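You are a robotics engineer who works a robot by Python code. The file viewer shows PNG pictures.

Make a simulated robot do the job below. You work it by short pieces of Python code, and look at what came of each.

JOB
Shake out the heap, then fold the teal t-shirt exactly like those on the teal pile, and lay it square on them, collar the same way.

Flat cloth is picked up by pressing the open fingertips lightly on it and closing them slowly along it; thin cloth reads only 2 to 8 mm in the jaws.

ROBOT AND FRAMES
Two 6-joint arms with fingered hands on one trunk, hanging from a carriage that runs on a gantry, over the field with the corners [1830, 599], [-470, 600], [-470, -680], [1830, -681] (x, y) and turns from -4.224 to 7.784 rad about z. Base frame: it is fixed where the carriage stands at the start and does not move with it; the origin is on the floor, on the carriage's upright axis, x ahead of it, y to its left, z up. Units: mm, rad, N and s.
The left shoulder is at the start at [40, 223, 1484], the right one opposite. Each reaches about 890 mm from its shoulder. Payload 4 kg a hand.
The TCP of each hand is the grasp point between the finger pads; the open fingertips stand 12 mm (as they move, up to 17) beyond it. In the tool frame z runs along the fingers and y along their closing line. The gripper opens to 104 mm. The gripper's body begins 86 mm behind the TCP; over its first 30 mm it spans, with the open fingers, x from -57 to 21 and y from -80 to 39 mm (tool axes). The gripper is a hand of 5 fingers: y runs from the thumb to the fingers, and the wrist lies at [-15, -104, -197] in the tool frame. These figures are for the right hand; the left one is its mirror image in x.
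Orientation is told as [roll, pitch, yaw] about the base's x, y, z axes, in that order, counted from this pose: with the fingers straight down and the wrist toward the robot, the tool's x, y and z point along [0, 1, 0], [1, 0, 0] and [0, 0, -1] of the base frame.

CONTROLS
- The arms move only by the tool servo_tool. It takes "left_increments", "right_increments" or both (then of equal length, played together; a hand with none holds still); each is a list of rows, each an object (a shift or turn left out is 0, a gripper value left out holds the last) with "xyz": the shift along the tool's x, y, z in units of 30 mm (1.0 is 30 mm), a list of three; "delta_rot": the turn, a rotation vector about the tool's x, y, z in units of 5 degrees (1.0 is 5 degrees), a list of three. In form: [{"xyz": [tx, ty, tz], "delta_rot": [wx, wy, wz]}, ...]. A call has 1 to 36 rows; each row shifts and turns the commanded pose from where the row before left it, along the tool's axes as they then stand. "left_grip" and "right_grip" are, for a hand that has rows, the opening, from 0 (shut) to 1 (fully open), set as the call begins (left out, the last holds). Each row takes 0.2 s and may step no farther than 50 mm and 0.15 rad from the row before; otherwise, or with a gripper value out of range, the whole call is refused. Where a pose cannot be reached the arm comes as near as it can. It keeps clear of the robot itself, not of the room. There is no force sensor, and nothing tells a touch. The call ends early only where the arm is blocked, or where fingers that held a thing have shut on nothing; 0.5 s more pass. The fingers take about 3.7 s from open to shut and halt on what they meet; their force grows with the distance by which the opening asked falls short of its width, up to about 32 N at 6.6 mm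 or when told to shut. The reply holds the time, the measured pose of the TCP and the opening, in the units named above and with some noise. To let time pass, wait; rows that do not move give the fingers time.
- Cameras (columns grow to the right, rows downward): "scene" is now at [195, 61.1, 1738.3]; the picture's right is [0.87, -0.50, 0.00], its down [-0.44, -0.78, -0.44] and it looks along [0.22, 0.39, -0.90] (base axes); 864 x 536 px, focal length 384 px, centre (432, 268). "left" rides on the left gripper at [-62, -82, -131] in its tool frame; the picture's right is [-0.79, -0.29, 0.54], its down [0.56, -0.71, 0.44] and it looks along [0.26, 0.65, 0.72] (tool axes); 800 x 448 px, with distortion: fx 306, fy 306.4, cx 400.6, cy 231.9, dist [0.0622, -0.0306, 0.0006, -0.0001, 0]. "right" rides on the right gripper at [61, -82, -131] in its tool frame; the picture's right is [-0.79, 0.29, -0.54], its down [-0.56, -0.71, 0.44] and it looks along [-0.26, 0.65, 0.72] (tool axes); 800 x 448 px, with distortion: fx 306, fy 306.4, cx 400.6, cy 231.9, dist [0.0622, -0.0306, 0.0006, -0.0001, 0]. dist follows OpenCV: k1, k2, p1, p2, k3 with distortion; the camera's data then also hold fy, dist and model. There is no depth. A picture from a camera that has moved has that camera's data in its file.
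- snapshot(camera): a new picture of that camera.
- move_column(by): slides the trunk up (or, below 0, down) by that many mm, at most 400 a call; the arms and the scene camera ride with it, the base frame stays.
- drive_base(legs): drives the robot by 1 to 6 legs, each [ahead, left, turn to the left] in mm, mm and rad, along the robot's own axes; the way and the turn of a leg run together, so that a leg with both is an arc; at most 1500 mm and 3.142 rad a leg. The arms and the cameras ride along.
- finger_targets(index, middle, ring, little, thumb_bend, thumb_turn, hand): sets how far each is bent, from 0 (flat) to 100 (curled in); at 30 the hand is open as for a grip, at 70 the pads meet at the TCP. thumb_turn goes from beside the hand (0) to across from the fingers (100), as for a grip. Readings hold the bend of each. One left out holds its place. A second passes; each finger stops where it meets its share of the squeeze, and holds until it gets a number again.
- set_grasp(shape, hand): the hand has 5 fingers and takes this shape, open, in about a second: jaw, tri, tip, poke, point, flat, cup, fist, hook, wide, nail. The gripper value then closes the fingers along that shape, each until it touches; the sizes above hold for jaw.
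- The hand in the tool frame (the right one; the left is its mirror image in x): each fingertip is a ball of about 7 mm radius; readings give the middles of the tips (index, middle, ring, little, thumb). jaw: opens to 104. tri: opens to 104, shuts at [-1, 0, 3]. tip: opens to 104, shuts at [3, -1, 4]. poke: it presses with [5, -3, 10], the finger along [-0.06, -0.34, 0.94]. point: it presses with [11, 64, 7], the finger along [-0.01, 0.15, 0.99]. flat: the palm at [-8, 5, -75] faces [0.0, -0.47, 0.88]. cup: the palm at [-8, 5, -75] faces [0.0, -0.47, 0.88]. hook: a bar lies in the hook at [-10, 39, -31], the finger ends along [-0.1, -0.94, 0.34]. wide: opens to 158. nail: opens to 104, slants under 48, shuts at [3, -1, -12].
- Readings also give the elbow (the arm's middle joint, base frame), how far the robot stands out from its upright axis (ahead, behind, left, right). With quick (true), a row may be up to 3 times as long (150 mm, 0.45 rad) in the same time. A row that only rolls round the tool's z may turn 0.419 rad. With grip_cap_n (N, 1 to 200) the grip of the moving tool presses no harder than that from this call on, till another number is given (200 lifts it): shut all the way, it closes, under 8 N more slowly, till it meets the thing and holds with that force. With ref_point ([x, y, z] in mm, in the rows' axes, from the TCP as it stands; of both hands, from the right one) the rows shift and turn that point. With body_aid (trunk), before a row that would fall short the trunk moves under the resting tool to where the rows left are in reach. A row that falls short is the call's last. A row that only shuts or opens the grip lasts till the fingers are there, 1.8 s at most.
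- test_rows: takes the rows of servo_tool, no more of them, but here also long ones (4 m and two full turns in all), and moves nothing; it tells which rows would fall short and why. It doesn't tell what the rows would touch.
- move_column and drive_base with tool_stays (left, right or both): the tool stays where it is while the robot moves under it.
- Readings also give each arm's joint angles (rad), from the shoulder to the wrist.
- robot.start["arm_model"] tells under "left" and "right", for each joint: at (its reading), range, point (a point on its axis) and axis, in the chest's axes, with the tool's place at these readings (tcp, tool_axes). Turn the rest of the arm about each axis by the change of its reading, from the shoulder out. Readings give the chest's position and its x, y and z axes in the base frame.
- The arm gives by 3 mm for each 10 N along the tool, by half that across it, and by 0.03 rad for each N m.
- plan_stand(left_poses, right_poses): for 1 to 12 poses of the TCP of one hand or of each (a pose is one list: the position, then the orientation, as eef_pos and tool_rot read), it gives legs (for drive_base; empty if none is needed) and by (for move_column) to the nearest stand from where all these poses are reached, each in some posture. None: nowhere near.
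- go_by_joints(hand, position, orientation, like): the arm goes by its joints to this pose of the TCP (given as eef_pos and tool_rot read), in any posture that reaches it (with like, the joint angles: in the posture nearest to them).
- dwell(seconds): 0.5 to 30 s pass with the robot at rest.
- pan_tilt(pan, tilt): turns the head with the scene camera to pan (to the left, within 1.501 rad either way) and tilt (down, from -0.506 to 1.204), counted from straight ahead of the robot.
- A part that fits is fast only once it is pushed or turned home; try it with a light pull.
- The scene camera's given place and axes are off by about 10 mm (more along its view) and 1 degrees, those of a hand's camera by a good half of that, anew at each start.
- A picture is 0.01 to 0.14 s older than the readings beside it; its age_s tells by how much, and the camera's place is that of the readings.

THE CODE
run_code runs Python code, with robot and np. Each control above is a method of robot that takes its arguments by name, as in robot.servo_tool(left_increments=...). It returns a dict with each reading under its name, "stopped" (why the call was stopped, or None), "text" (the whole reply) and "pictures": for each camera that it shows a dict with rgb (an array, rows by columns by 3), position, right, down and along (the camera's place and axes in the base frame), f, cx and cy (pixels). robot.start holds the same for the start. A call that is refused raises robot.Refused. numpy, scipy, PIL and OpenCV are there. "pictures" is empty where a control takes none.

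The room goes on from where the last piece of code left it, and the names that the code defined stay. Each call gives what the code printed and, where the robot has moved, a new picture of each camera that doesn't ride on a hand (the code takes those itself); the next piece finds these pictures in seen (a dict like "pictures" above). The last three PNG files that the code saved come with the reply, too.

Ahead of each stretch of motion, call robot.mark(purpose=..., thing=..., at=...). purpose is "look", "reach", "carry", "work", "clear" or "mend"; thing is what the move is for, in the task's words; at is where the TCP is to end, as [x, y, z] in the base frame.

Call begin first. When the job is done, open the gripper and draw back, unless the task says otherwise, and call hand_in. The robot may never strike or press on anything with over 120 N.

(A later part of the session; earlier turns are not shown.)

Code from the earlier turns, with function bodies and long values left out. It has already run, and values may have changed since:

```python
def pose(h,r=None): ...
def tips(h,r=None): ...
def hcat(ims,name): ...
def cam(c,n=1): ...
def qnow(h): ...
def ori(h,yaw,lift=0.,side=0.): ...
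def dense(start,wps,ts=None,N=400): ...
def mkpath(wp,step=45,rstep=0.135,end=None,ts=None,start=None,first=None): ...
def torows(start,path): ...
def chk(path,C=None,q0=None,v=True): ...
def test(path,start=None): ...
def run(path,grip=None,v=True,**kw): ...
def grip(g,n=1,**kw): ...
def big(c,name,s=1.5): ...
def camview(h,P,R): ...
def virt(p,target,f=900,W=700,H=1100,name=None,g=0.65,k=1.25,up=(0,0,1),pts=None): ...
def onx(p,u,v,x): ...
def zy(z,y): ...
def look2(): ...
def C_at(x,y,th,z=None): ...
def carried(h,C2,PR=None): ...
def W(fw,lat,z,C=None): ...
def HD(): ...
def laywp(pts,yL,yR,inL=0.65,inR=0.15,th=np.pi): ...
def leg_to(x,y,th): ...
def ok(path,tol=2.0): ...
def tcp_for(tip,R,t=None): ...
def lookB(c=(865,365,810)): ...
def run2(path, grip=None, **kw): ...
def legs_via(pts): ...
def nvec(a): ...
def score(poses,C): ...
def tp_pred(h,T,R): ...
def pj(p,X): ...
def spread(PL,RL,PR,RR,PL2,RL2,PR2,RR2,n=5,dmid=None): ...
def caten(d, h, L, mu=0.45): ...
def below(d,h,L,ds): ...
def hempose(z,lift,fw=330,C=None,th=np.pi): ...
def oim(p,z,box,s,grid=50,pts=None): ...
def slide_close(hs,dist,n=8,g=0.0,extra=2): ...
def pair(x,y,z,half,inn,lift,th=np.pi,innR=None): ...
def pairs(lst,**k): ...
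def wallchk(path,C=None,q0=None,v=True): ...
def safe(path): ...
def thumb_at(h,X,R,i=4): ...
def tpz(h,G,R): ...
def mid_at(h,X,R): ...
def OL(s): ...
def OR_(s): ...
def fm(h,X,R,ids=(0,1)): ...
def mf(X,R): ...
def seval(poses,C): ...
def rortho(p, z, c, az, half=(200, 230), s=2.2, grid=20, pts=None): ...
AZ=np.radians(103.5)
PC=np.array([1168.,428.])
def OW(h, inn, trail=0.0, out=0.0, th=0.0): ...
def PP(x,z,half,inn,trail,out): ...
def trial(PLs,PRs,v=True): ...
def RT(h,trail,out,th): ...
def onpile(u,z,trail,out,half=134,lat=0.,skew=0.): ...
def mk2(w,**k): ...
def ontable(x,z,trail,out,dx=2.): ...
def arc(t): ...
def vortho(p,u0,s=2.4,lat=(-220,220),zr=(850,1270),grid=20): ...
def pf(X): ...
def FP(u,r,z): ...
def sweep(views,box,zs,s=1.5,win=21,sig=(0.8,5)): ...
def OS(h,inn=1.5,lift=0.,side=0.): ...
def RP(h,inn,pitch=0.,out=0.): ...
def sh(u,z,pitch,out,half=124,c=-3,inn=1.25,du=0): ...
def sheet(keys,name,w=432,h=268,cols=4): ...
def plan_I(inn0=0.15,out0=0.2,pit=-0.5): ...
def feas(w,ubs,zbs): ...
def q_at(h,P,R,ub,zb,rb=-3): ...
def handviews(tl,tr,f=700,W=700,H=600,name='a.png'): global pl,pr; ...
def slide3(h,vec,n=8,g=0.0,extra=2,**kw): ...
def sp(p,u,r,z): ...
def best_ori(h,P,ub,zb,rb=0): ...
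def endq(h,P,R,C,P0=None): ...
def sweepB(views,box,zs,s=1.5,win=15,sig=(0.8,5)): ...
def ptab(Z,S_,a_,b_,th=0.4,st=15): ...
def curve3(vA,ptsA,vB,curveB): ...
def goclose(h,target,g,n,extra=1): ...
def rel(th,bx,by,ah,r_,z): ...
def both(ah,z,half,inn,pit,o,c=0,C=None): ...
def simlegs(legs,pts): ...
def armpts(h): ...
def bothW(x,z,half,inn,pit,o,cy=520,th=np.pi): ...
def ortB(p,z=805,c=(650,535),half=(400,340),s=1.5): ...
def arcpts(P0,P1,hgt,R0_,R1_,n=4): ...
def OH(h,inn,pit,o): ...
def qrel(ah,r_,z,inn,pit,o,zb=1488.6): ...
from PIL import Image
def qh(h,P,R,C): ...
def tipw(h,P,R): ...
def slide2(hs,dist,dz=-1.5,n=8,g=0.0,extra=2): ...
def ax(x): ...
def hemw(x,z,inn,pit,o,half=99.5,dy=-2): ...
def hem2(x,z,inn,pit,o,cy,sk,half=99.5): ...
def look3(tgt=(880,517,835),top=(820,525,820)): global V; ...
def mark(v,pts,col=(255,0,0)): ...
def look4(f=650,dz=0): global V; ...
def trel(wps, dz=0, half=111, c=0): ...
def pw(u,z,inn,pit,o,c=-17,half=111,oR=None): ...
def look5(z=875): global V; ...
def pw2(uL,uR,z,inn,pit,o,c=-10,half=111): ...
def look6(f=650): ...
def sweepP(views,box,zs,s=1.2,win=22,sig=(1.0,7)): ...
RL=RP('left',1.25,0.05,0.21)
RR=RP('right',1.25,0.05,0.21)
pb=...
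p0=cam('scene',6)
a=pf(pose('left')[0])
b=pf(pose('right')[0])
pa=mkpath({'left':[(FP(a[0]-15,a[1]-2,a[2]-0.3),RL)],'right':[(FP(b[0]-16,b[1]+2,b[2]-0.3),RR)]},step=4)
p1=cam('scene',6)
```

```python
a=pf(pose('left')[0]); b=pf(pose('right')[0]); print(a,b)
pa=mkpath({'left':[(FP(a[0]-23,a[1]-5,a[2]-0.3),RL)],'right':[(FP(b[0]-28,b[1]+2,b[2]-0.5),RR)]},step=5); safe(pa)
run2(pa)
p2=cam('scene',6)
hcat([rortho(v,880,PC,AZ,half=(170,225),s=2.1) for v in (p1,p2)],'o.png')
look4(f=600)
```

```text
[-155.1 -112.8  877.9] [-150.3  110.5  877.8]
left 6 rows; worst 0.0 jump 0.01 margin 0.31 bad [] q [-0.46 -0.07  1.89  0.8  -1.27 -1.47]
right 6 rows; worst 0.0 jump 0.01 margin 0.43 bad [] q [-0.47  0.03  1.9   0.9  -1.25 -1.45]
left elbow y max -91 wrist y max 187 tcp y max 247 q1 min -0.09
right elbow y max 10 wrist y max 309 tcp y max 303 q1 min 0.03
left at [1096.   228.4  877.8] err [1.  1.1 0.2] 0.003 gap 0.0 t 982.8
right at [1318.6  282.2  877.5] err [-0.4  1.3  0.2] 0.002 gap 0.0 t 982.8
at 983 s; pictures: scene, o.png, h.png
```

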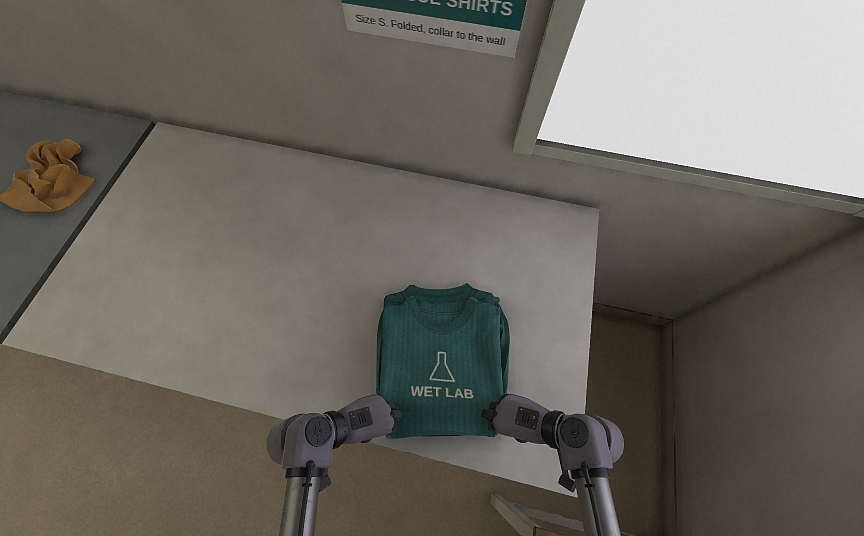

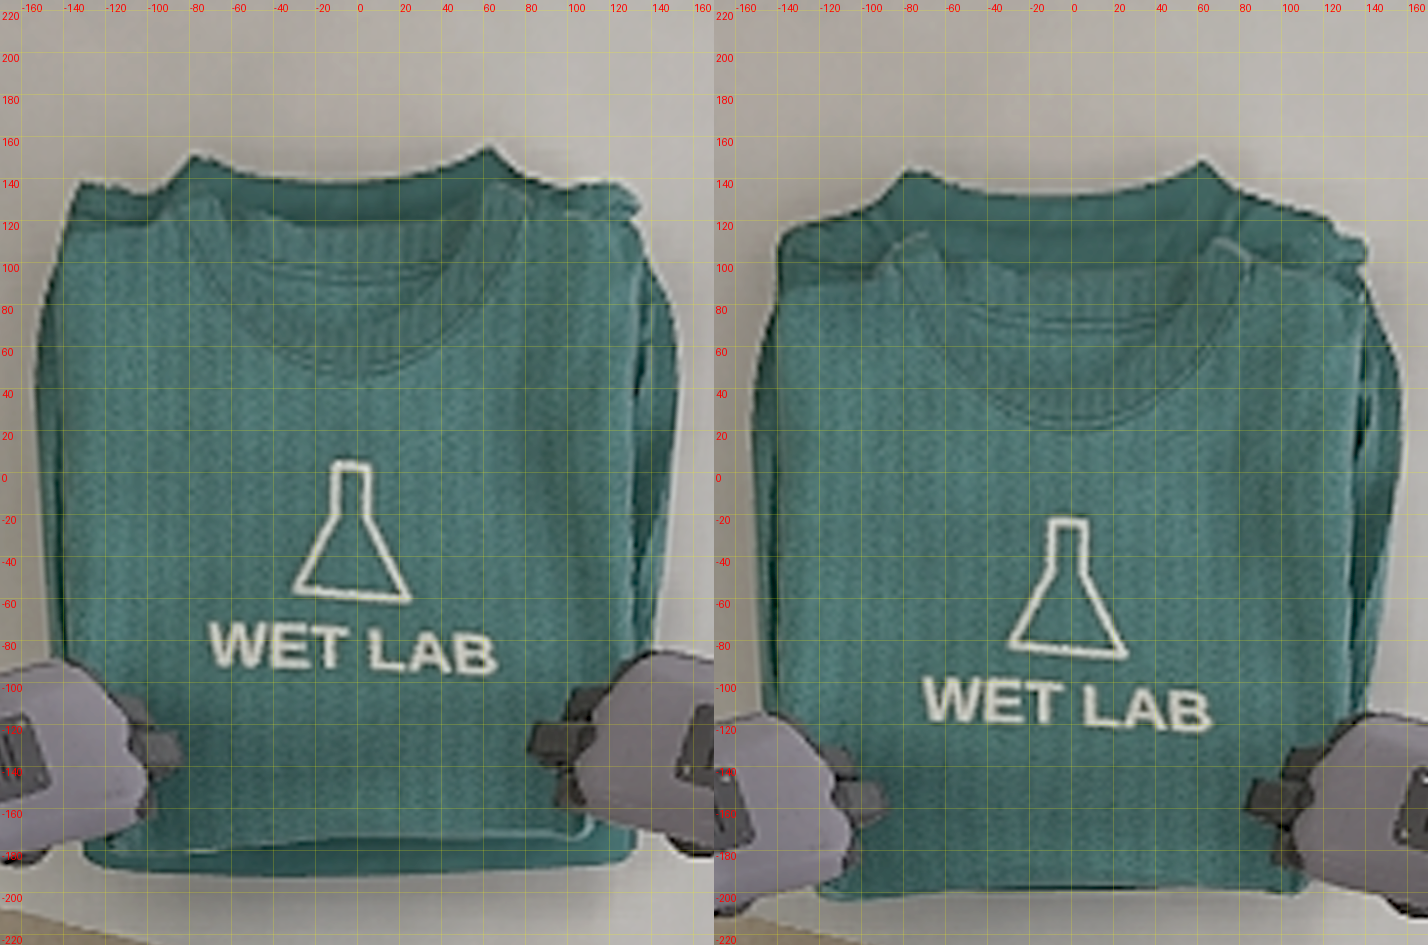

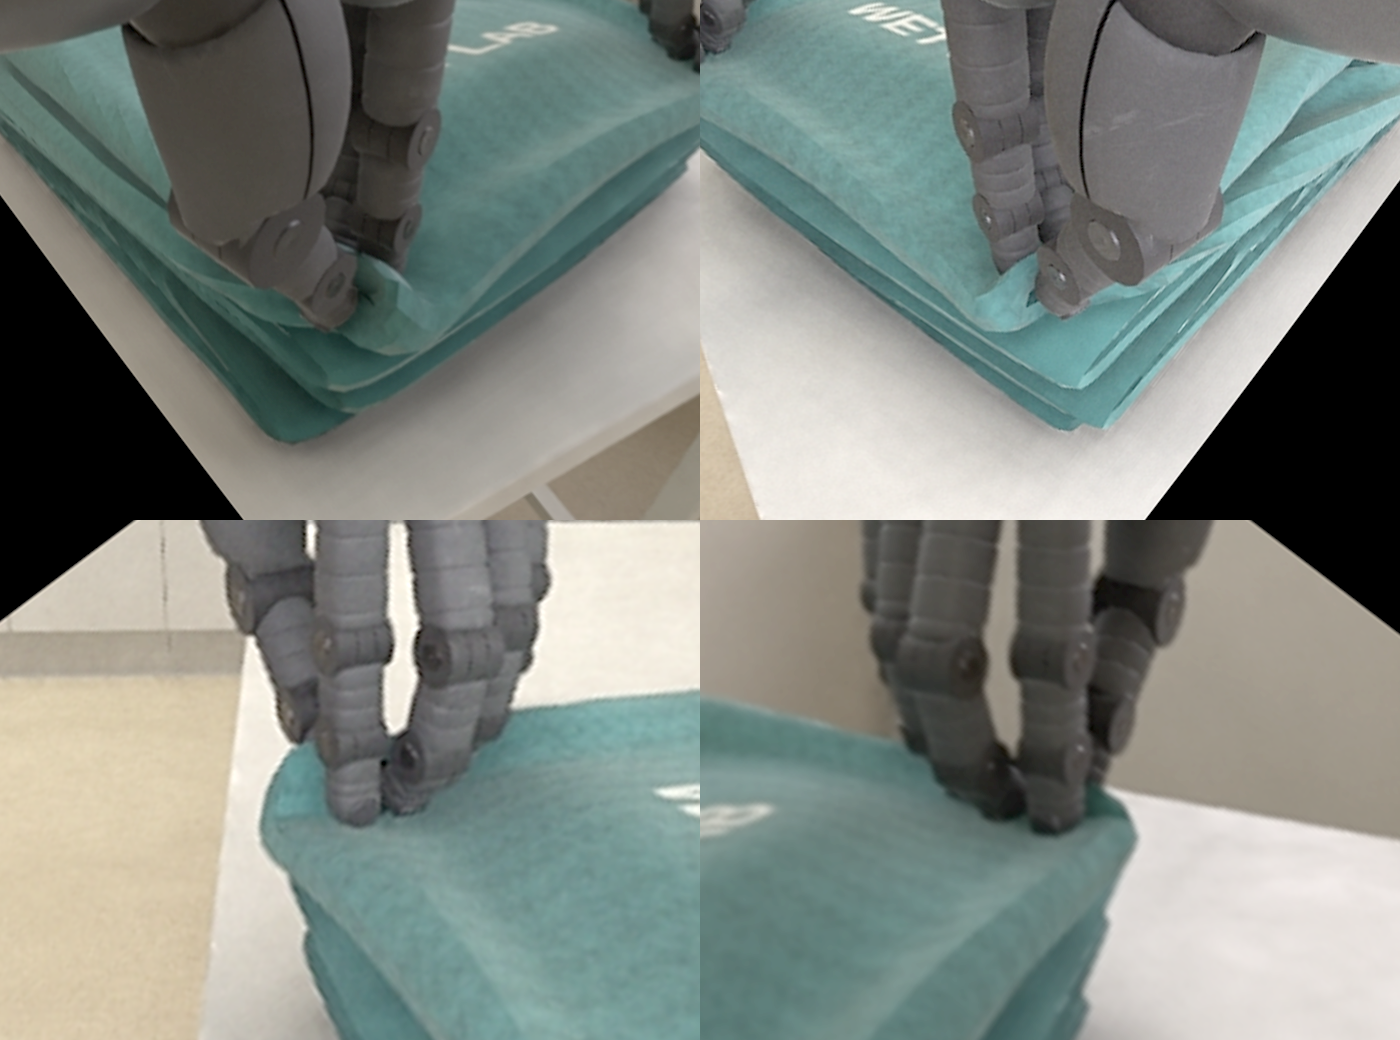

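```python
a=pf(pose('left')[0]); b=pf(pose('right')[0]); print(a,b)
pa=mkpath({'left':[(FP(a[0]-2,a[1]-1,a[2]+2.5),RL),(FP(a[0]-9,a[1]-6,a[2]+2.5),RL)],'right':[(FP(b[0]-2,b[1]-0.5,b[2]+2.5),RR),(FP(b[0]-12,b[1]-4,b[2]+2.5),RR)]},step=3.5); safe(pa)
run2(pa)
robot.mark(purpose="clear",thing="teal t-shirt (let the fold corners go)",at=FP(-196,132,882).tolist())
slide2(('left','right'),-22,dz=1.0,n=7,g=0.24,extra=0)
for h in ('left','right'): print(h,[pf(t).round().tolist() for t in tips(h)])
p3=cam('scene',6)
hcat([rortho(v,880,PC,AZ,half=(170,235),s=2.1) for v in (p2,p3)],'o.png')
look4(f=600)
```

```text
[-177.3 -116.6  877.8] [-176.9  112.4  877.5]
left 4 rows; worst 0.0 jump 0.01 margin 0.33 bad [] q [-0.49 -0.06  1.92  0.82 -1.27 -1.47]
right 4 rows; worst 0.0 jump 0.01 margin 0.42 bad [] q [-0.5   0.02  1.92  0.89 -1.25 -1.46]
left elbow y max -109 wrist y max 167 tcp y max 227 q1 min -0.08
right elbow y max -10 wrist y max 287 tcp y max 280 q1 min 0.02
left at [1092.9  216.2  879.6] err [ 0.6 -2.  -0.7] 0.003 gap 0.0 t 984.2
right at [1318.5  267.7  878.8] err [ 1.  -1.9 -1.2] 0.011 gap 0.0 t 984.2
left gap 23.2 pos [1073.5, 202.0, 879.3] bend [60.0, 61.0, 60.0, 60.0, 61.0, 100.0] t 986.8 None [[1093.7, 206.4, 879.4], [1084.8, 221.5, 879.1], [1057.0, 192.3, 871.5]]
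right gap 26.4 pos [1341.3, 263.0, 877.7] bend [60.0, 61.0, 60.0, 61.0, 60.0, 100.0] t 986.8 None [[1320.2, 257.6, 877.2], [1321.8, 274.8, 877.9], [1361.7, 261.3, 871.1]]
left [[-198.0, -124.0, 879.0], [-181.0, -129.0, 879.0], [-165.0, -135.0, 883.0], [-146.0, -142.0, 894.0], [-203.0, -163.0, 872.0]]
right [[-201.0, 108.0, 877.0], [-185.0, 114.0, 878.0], [-167.0, 120.0, 882.0], [-151.0, 128.0, 892.0], [-207.0, 149.0, 871.0]]
at 987 s; pictures: scene, o.png, h.png
```

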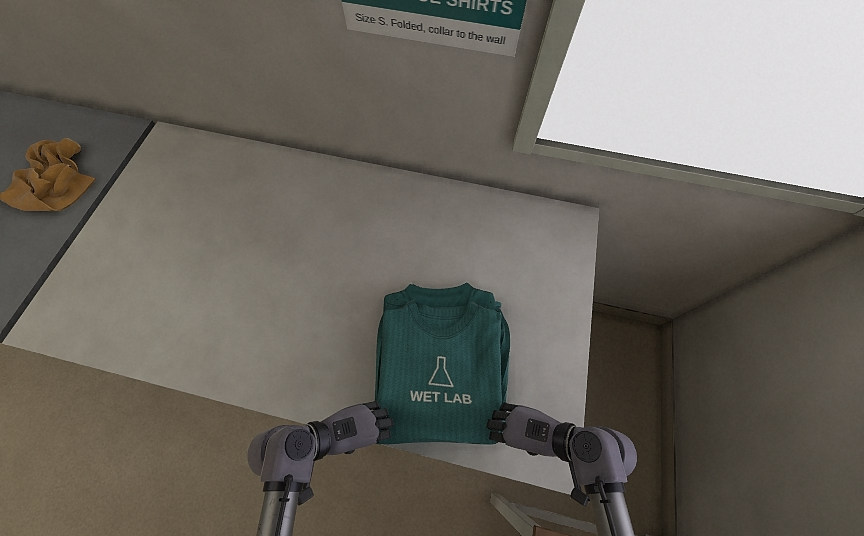

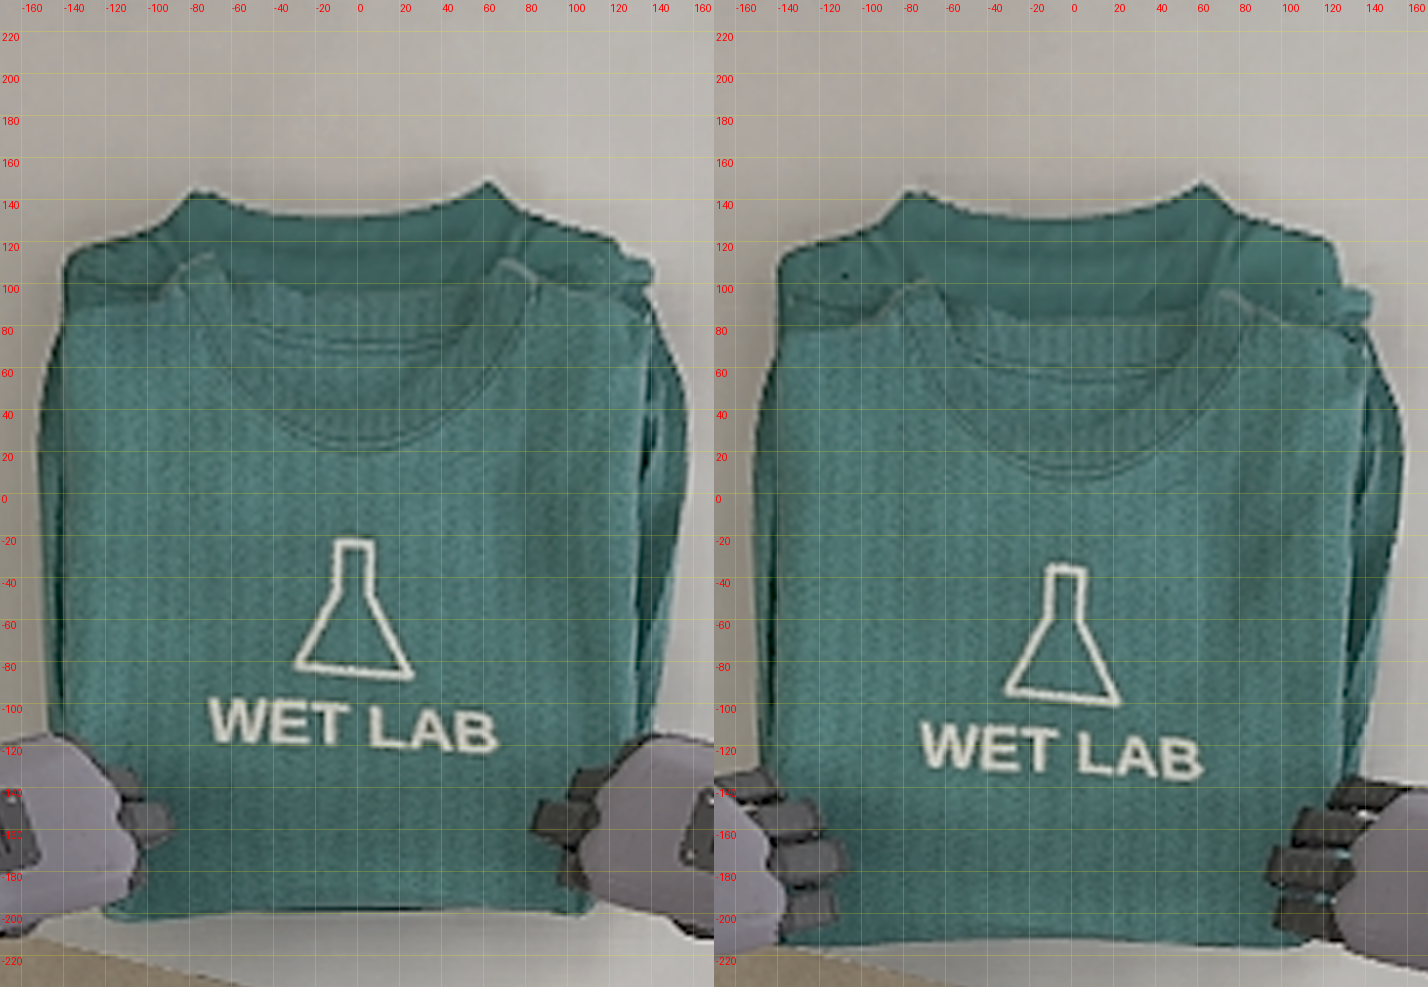

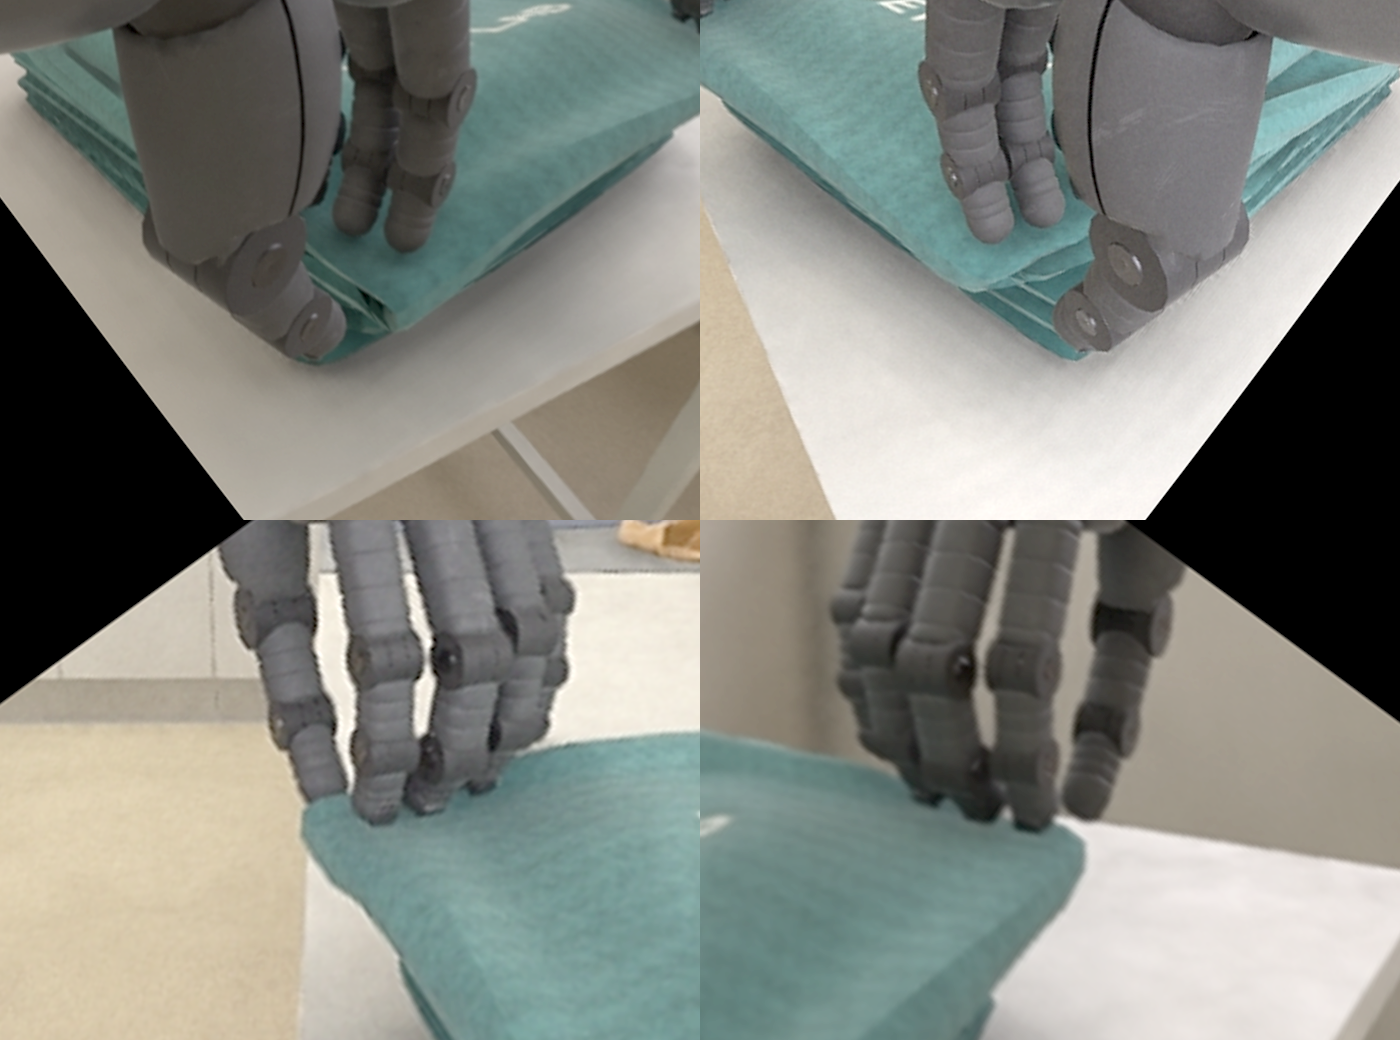

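```python
RL=RP('left',0.7,-0.1,0.24); RR=RP('right',0.7,-0.1,0.24)
RLm=RP('left',1.0,0.0,0.26); RRm=RP('right',1.0,0.0,0.26)
pa=mkpath({'left':[(FP(-196,-144,905),RP('left',1.25,0.05,0.21)),(FP(-90,-132,935),RLm),(FP(28,-114,912),RL),(FP(36,-112,885),RL)],'right':[(FP(-200,131,905),RP('right',1.25,0.05,0.21)),(FP(-90,122,935),RRm),(FP(26,108,912),RR),(FP(34,106,885),RR)]},step=34,first=10,end=7); safe(pa)
robot.mark(purpose="work",thing="teal t-shirt (stroke the shoulders forward)",at=FP(86,100,883).tolist())
pa1={h:pa[h][:3] for h in pa}; pa2={h:pa[h][3:] for h in pa}
run2(pa,grip={'left':0.2,'right':0.2})
for h in ('left','right'): print(h,[pf(t).round().tolist() for t in tips(h)])
p4=cam('scene',6)
pa=mkpath({'left':[(FP(62,-115,884.5),RL)],'right':[(FP(63,103,884.5),RR)]},step=6); safe(pa)
run2(pa)
p5=cam('scene',6)
hcat([rortho(v,886,PC,AZ,half=(170,235),s=2.1) for v in (p4,p5)],'o.png')
look4(f=520)
```

```text
left 12 rows; worst 0.2 jump 0.12 margin 0.26 bad [] q [ 0.07 -0.13  1.45  0.54 -1.12 -0.77]
right 12 rows; worst 0.2 jump 0.12 margin 0.34 bad [] q [ 0.06 -0.06  1.47  0.61 -1.13 -0.77]
left elbow y max 69 wrist y max 357 tcp y max 437 q1 min -0.14
right elbow y max 156 wrist y max 463 tcp y max 486 q1 min -0.06
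left at [1049.3  436.9  884.1] err [-1.4  0.  -0.9] 0.005 gap 19.5 t 989.8
right at [1264.8  486.   884.5] err [ 1.7  0.2 -0.5] 0.005 gap 19.8 t 989.8
left [[45.0, -97.0, 884.0], [55.0, -110.0, 879.0], [67.0, -122.0, 878.0], [80.0, -140.0, 886.0], [22.0, -125.0, 879.0]]
right [[42.0, 92.0, 884.0], [52.0, 104.0, 879.0], [64.0, 116.0, 879.0], [79.0, 134.0, 886.0], [20.0, 118.0, 880.0]]
left 5 rows; worst 0.1 jump 0.02 margin 0.28 bad [] q [ 0.15 -0.12  1.35  0.56 -1.1  -0.77]
right 5 rows; worst 0.1 jump 0.02 margin 0.34 bad [] q [ 0.15 -0.06  1.35  0.61 -1.11 -0.78]
left elbow y max 95 wrist y max 381 tcp y max 461 q1 min -0.12
right elbow y max 185 wrist y max 491 tcp y max 513 q1 min -0.06
left at [1042.   460.7  883.7] err [ 0.3 -0.7 -0.8] 0.008 gap 20.1 t 991.6
right at [1253.4  512.5  884.4] err [-0.  -0.8 -0.1] 0.007 gap 20.5 t 991.6
at 992 s; pictures: scene, o.png, h.png
```

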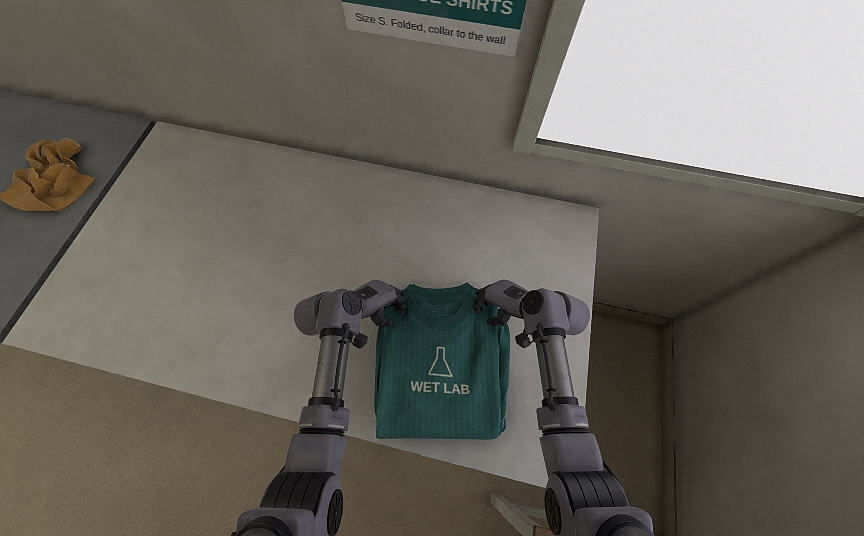

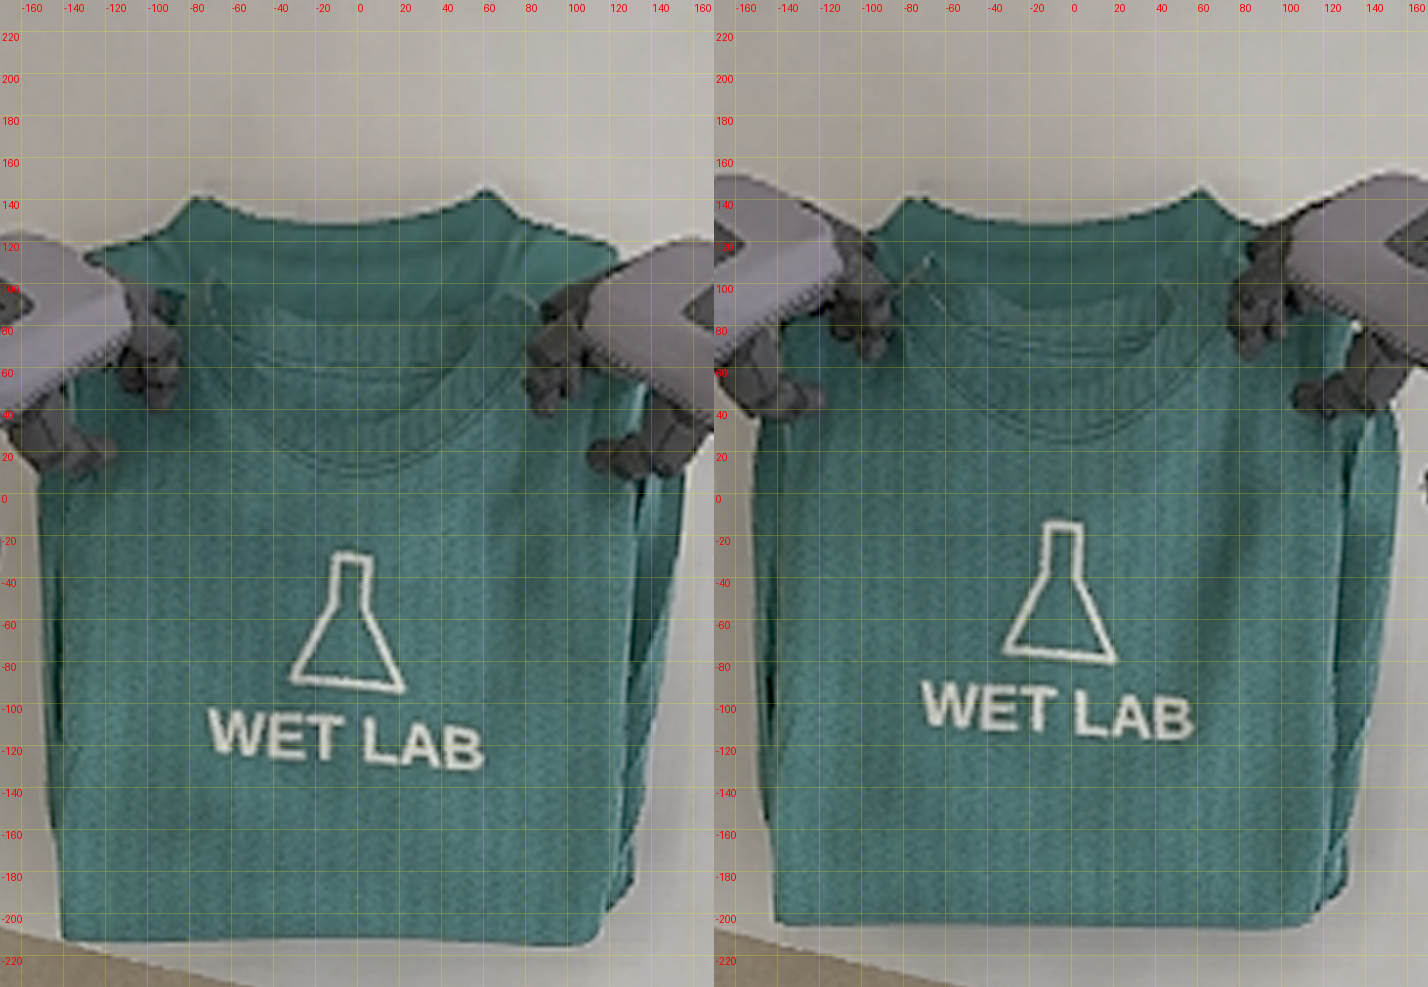

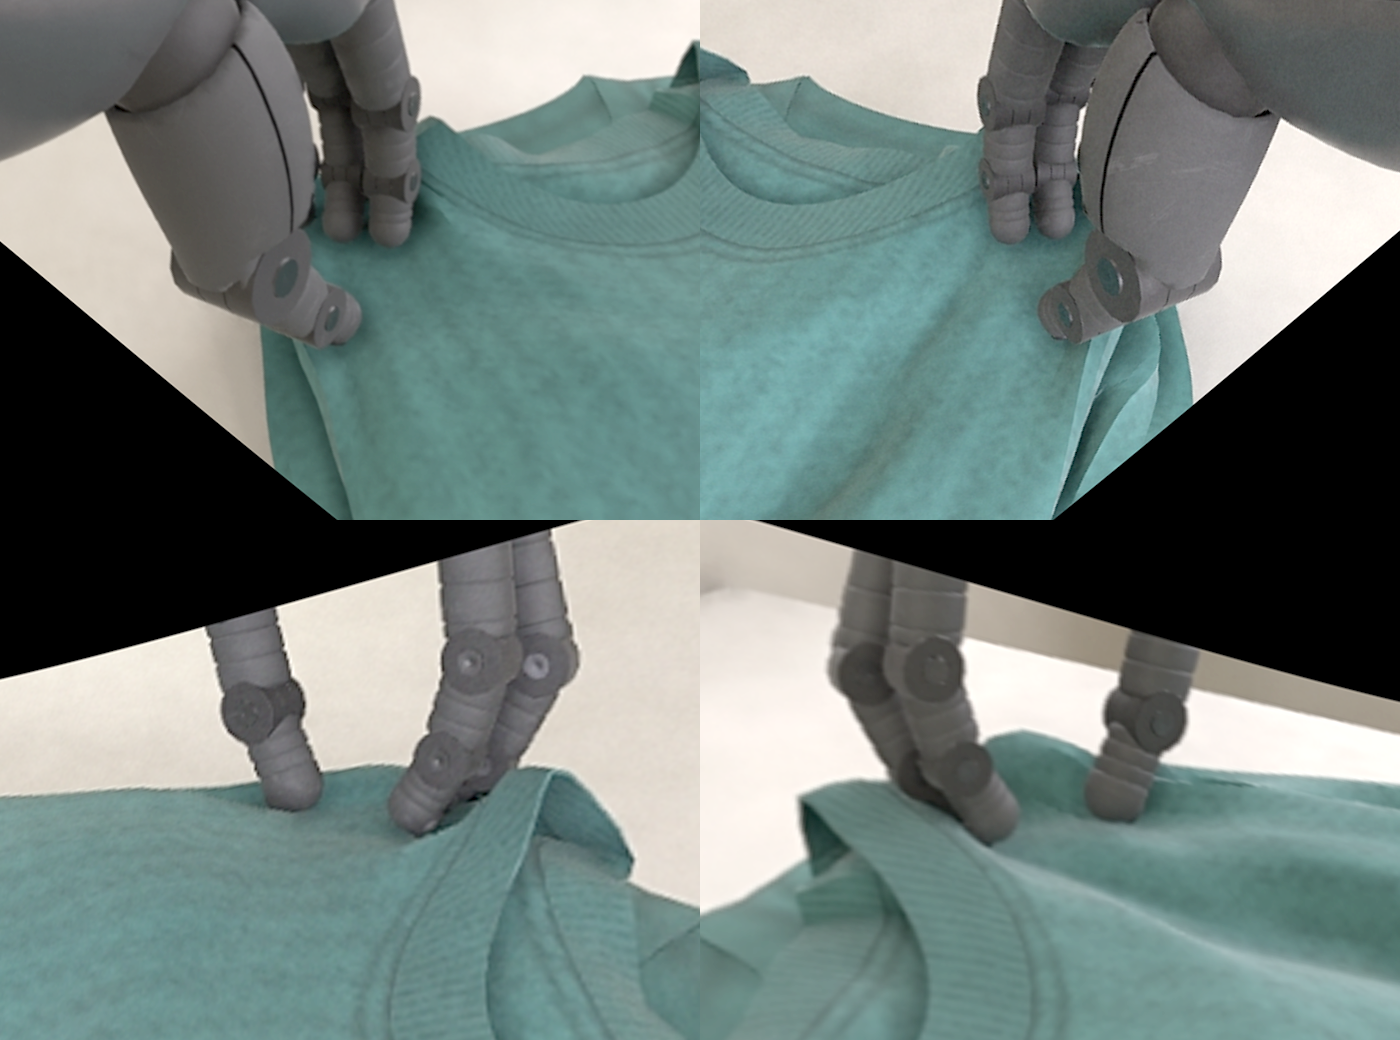

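```python
pa=mkpath({'left':[(FP(66,-115,881.5),RL),(FP(92,-117,880),RL)],'right':[(FP(67,103,881.5),RR),(FP(96,101,880),RR)]},step=5); safe(pa)
run2(pa)
for h in ('left','right'): print(h,[pf(t).round().tolist() for t in tips(h)])
p6=cam('scene',6)
hcat([rortho(v,886,PC,AZ,half=(170,235),s=2.1) for v in (p5,p6)],'o.png')
look4(f=520)
```

```text
left 7 rows; worst 0.1 jump 0.02 margin 0.29 bad [] q [ 0.25 -0.1   1.2   0.59 -1.06 -0.79]
right 7 rows; worst 0.1 jump 0.03 margin 0.34 bad [] q [ 0.26 -0.06  1.19  0.63 -1.06 -0.8 ]
left elbow y max 127 wrist y max 410 tcp y max 490 q1 min -0.11
right elbow y max 222 wrist y max 523 tcp y max 545 q1 min -0.06
left at [1033.1  490.2  880.7] err [0.3 0.1 0.7] 0.008 gap 19.8 t 993.5
right at [1243.6  545.2  880.5] err [-0.2  0.3  0.5] 0.005 gap 19.8 t 993.5
left [[101.0, -100.0, 880.0], [110.0, -113.0, 876.0], [123.0, -125.0, 875.0], [136.0, -143.0, 883.0], [77.0, -128.0, 877.0]]
right [[105.0, 85.0, 880.0], [116.0, 96.0, 876.0], [128.0, 110.0, 875.0], [142.0, 127.0, 882.0], [82.0, 112.0, 877.0]]
at 993 s; pictures: scene, o.png, h.png
```

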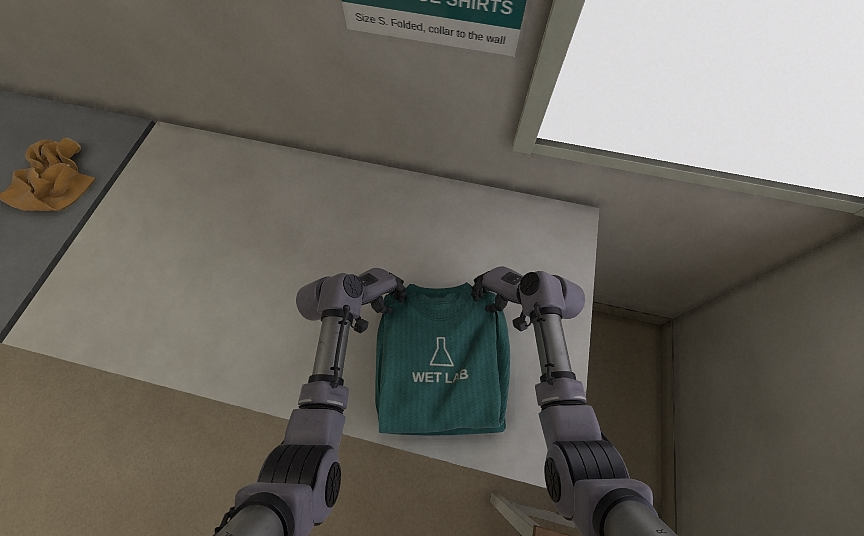

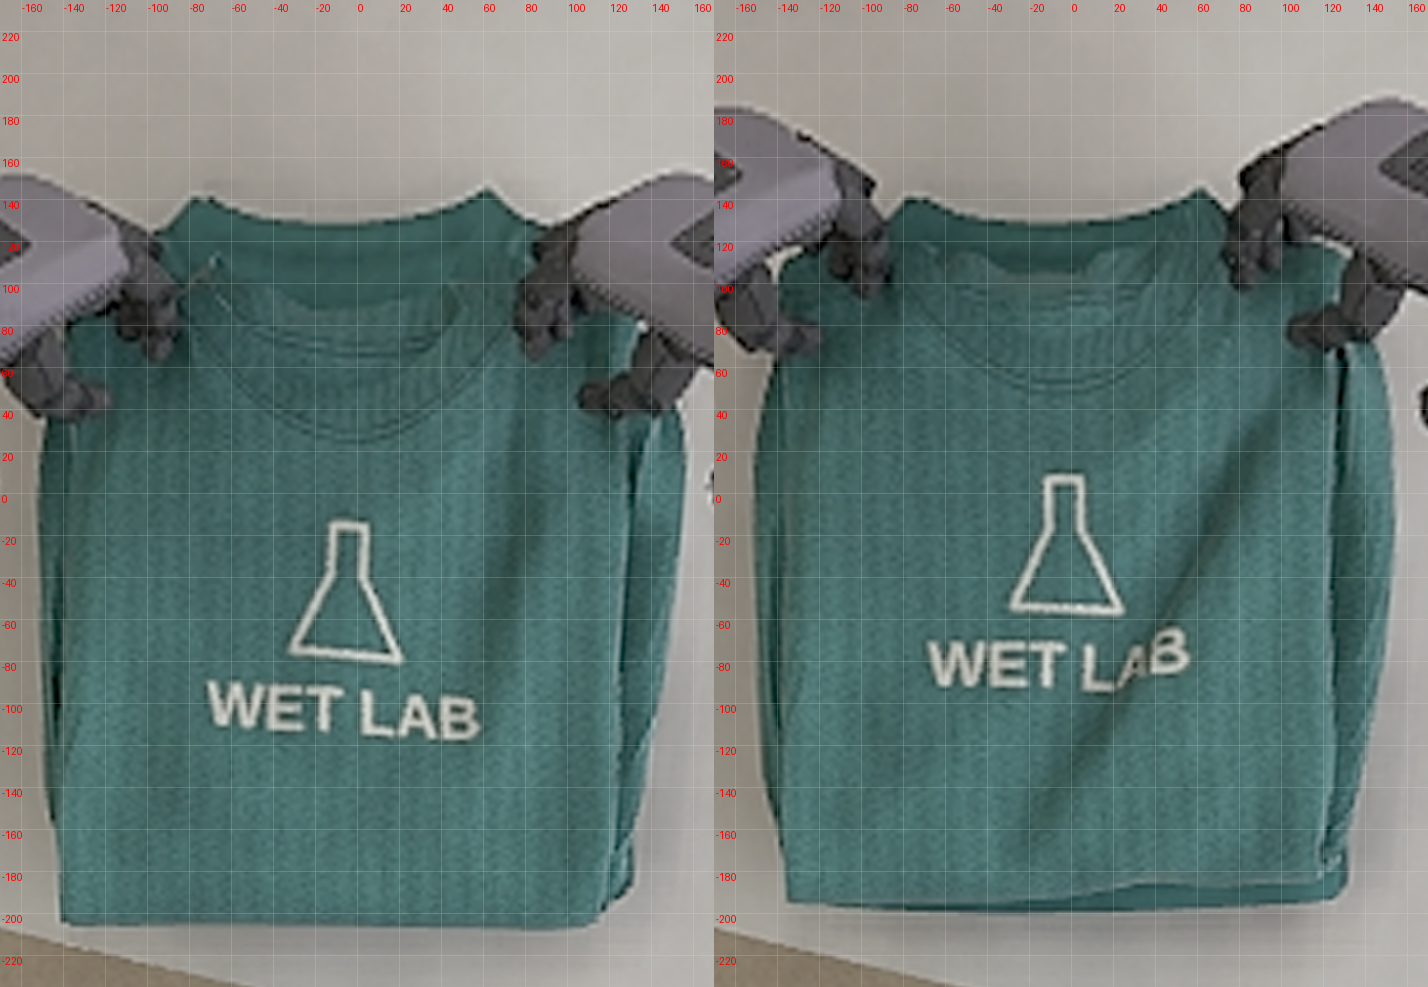

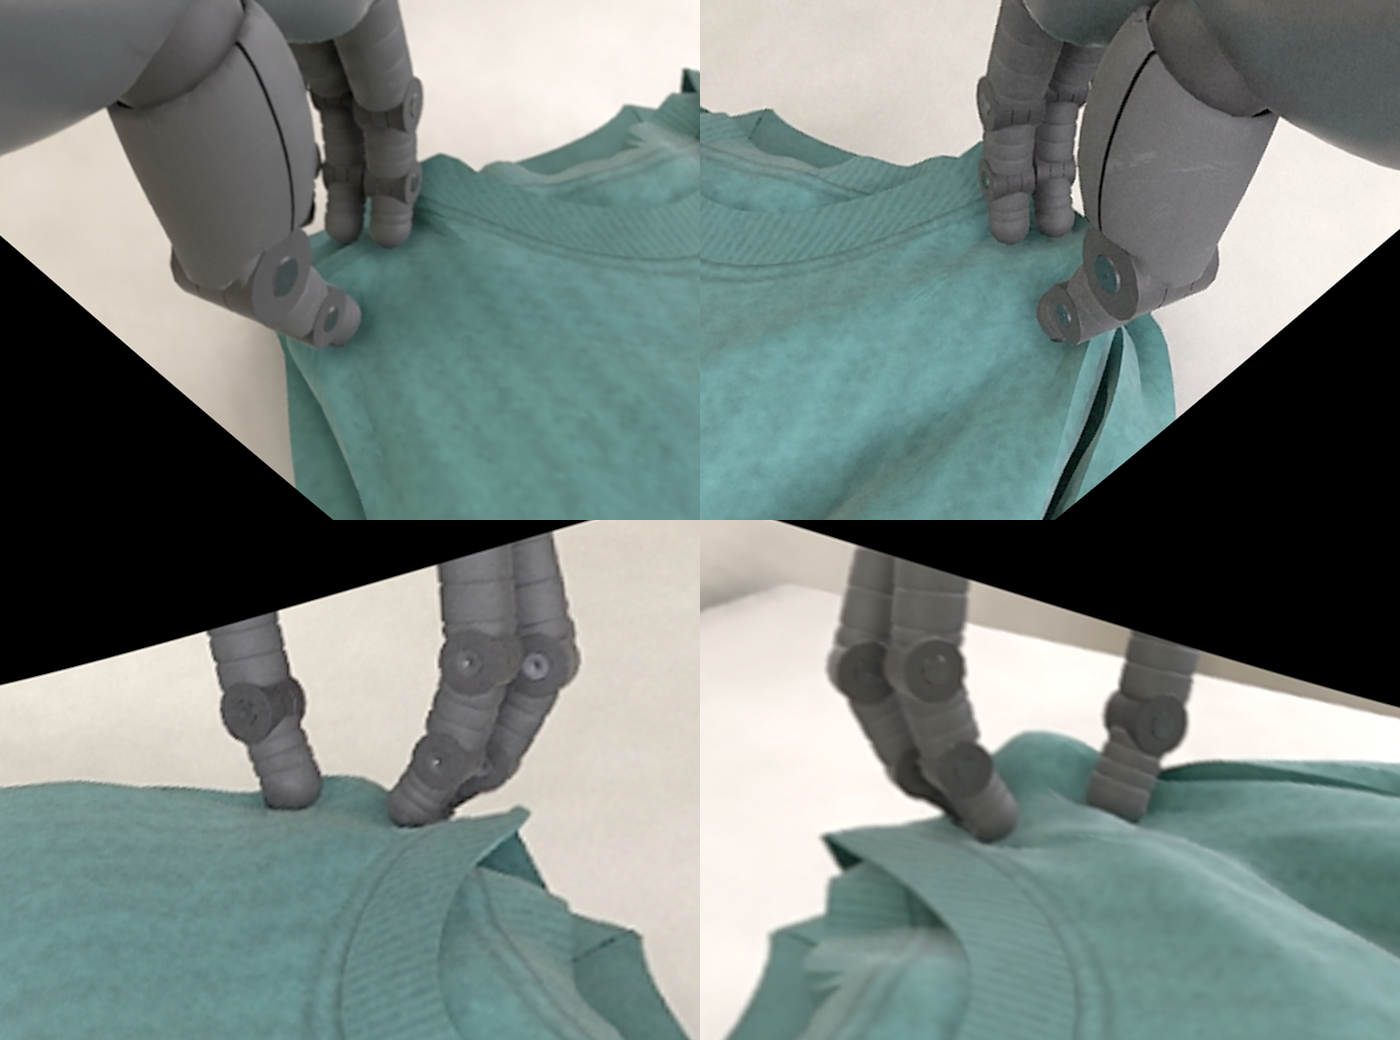

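```python
pa=mkpath({'left':[(FP(110,-118,878.5),RL)],'right':[(FP(99,102,880.5),RR)]},step=5); safe(pa)
run2(pa)
robot.mark(purpose="clear",thing="teal t-shirt (lift off the shoulders)",at=FP(70,150,950).tolist())
RL2=RP('left',0.8,0.05,0.3); RR2=RP('right',0.8,0.05,0.3)
pa=mkpath({'left':[(FP(111,-120,905),RL),(FP(80,-160,945),RL2)],'right':[(FP(100,104,905),RR),(FP(80,148,945),RR2)]},step=24,first=8); safe(pa)
run2(pa)
V=[cam('scene',8),cam('left',6),cam('right',6)]
rortho(V[0],884,PC,AZ,half=(220,240),s=2.2).save('o.png')
a=virt(V[1],FP(60,30,880),f=620,W=1300,H=520)['im']; b=virt(V[2],FP(60,-40,880),f=620,W=1300,H=520)['im']
Image.fromarray(np.vstack([np.array(a),np.array(b)])).save('h.png')
```

```text
left 4 rows; worst 0.1 jump 0.03 margin 0.3 bad [] q [ 0.32 -0.09  1.1   0.61 -1.03 -0.81]
right 4 rows; worst 0.0 jump 0.0 margin 0.34 bad [] q [ 0.28 -0.06  1.18  0.64 -1.06 -0.81]
left elbow y max 147 wrist y max 427 tcp y max 507 q1 min -0.1
right elbow y max 226 wrist y max 526 tcp y max 548 q1 min -0.06
left at [1027.1  507.4  878.9] err [-0.5 -0.   0.4] 0.003 gap 21.1 t 994.8
right at [1243.9  547.8  880.4] err [-0.2 -0.3 -0.1] 0.006 gap 19.8 t 994.8
left 5 rows; worst 0.0 jump 0.13 margin 0.3 bad [] q [ 0.12  0.04  1.54  0.82 -1.17 -0.88]
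right 5 rows; worst 0.2 jump 0.11 margin 0.34 bad [] q [ 0.12  0.1   1.54  0.88 -1.17 -0.88]
left elbow y max 143 wrist y max 428 tcp y max 508 q1 min -0.1
right elbow y max 223 wrist y max 527 tcp y max 550 q1 min -0.06
left at [993.3 467.9 944.3] err [-0.4 -0.5 -0.7] 0.002 gap 20.8 t 996.3
right at [1293.1  540.2  944.4] err [-0.1 -0.1 -0.6] 0.01 gap 19.8 t 996.3
at 996 s; pictures: scene, o.png, h.png
```

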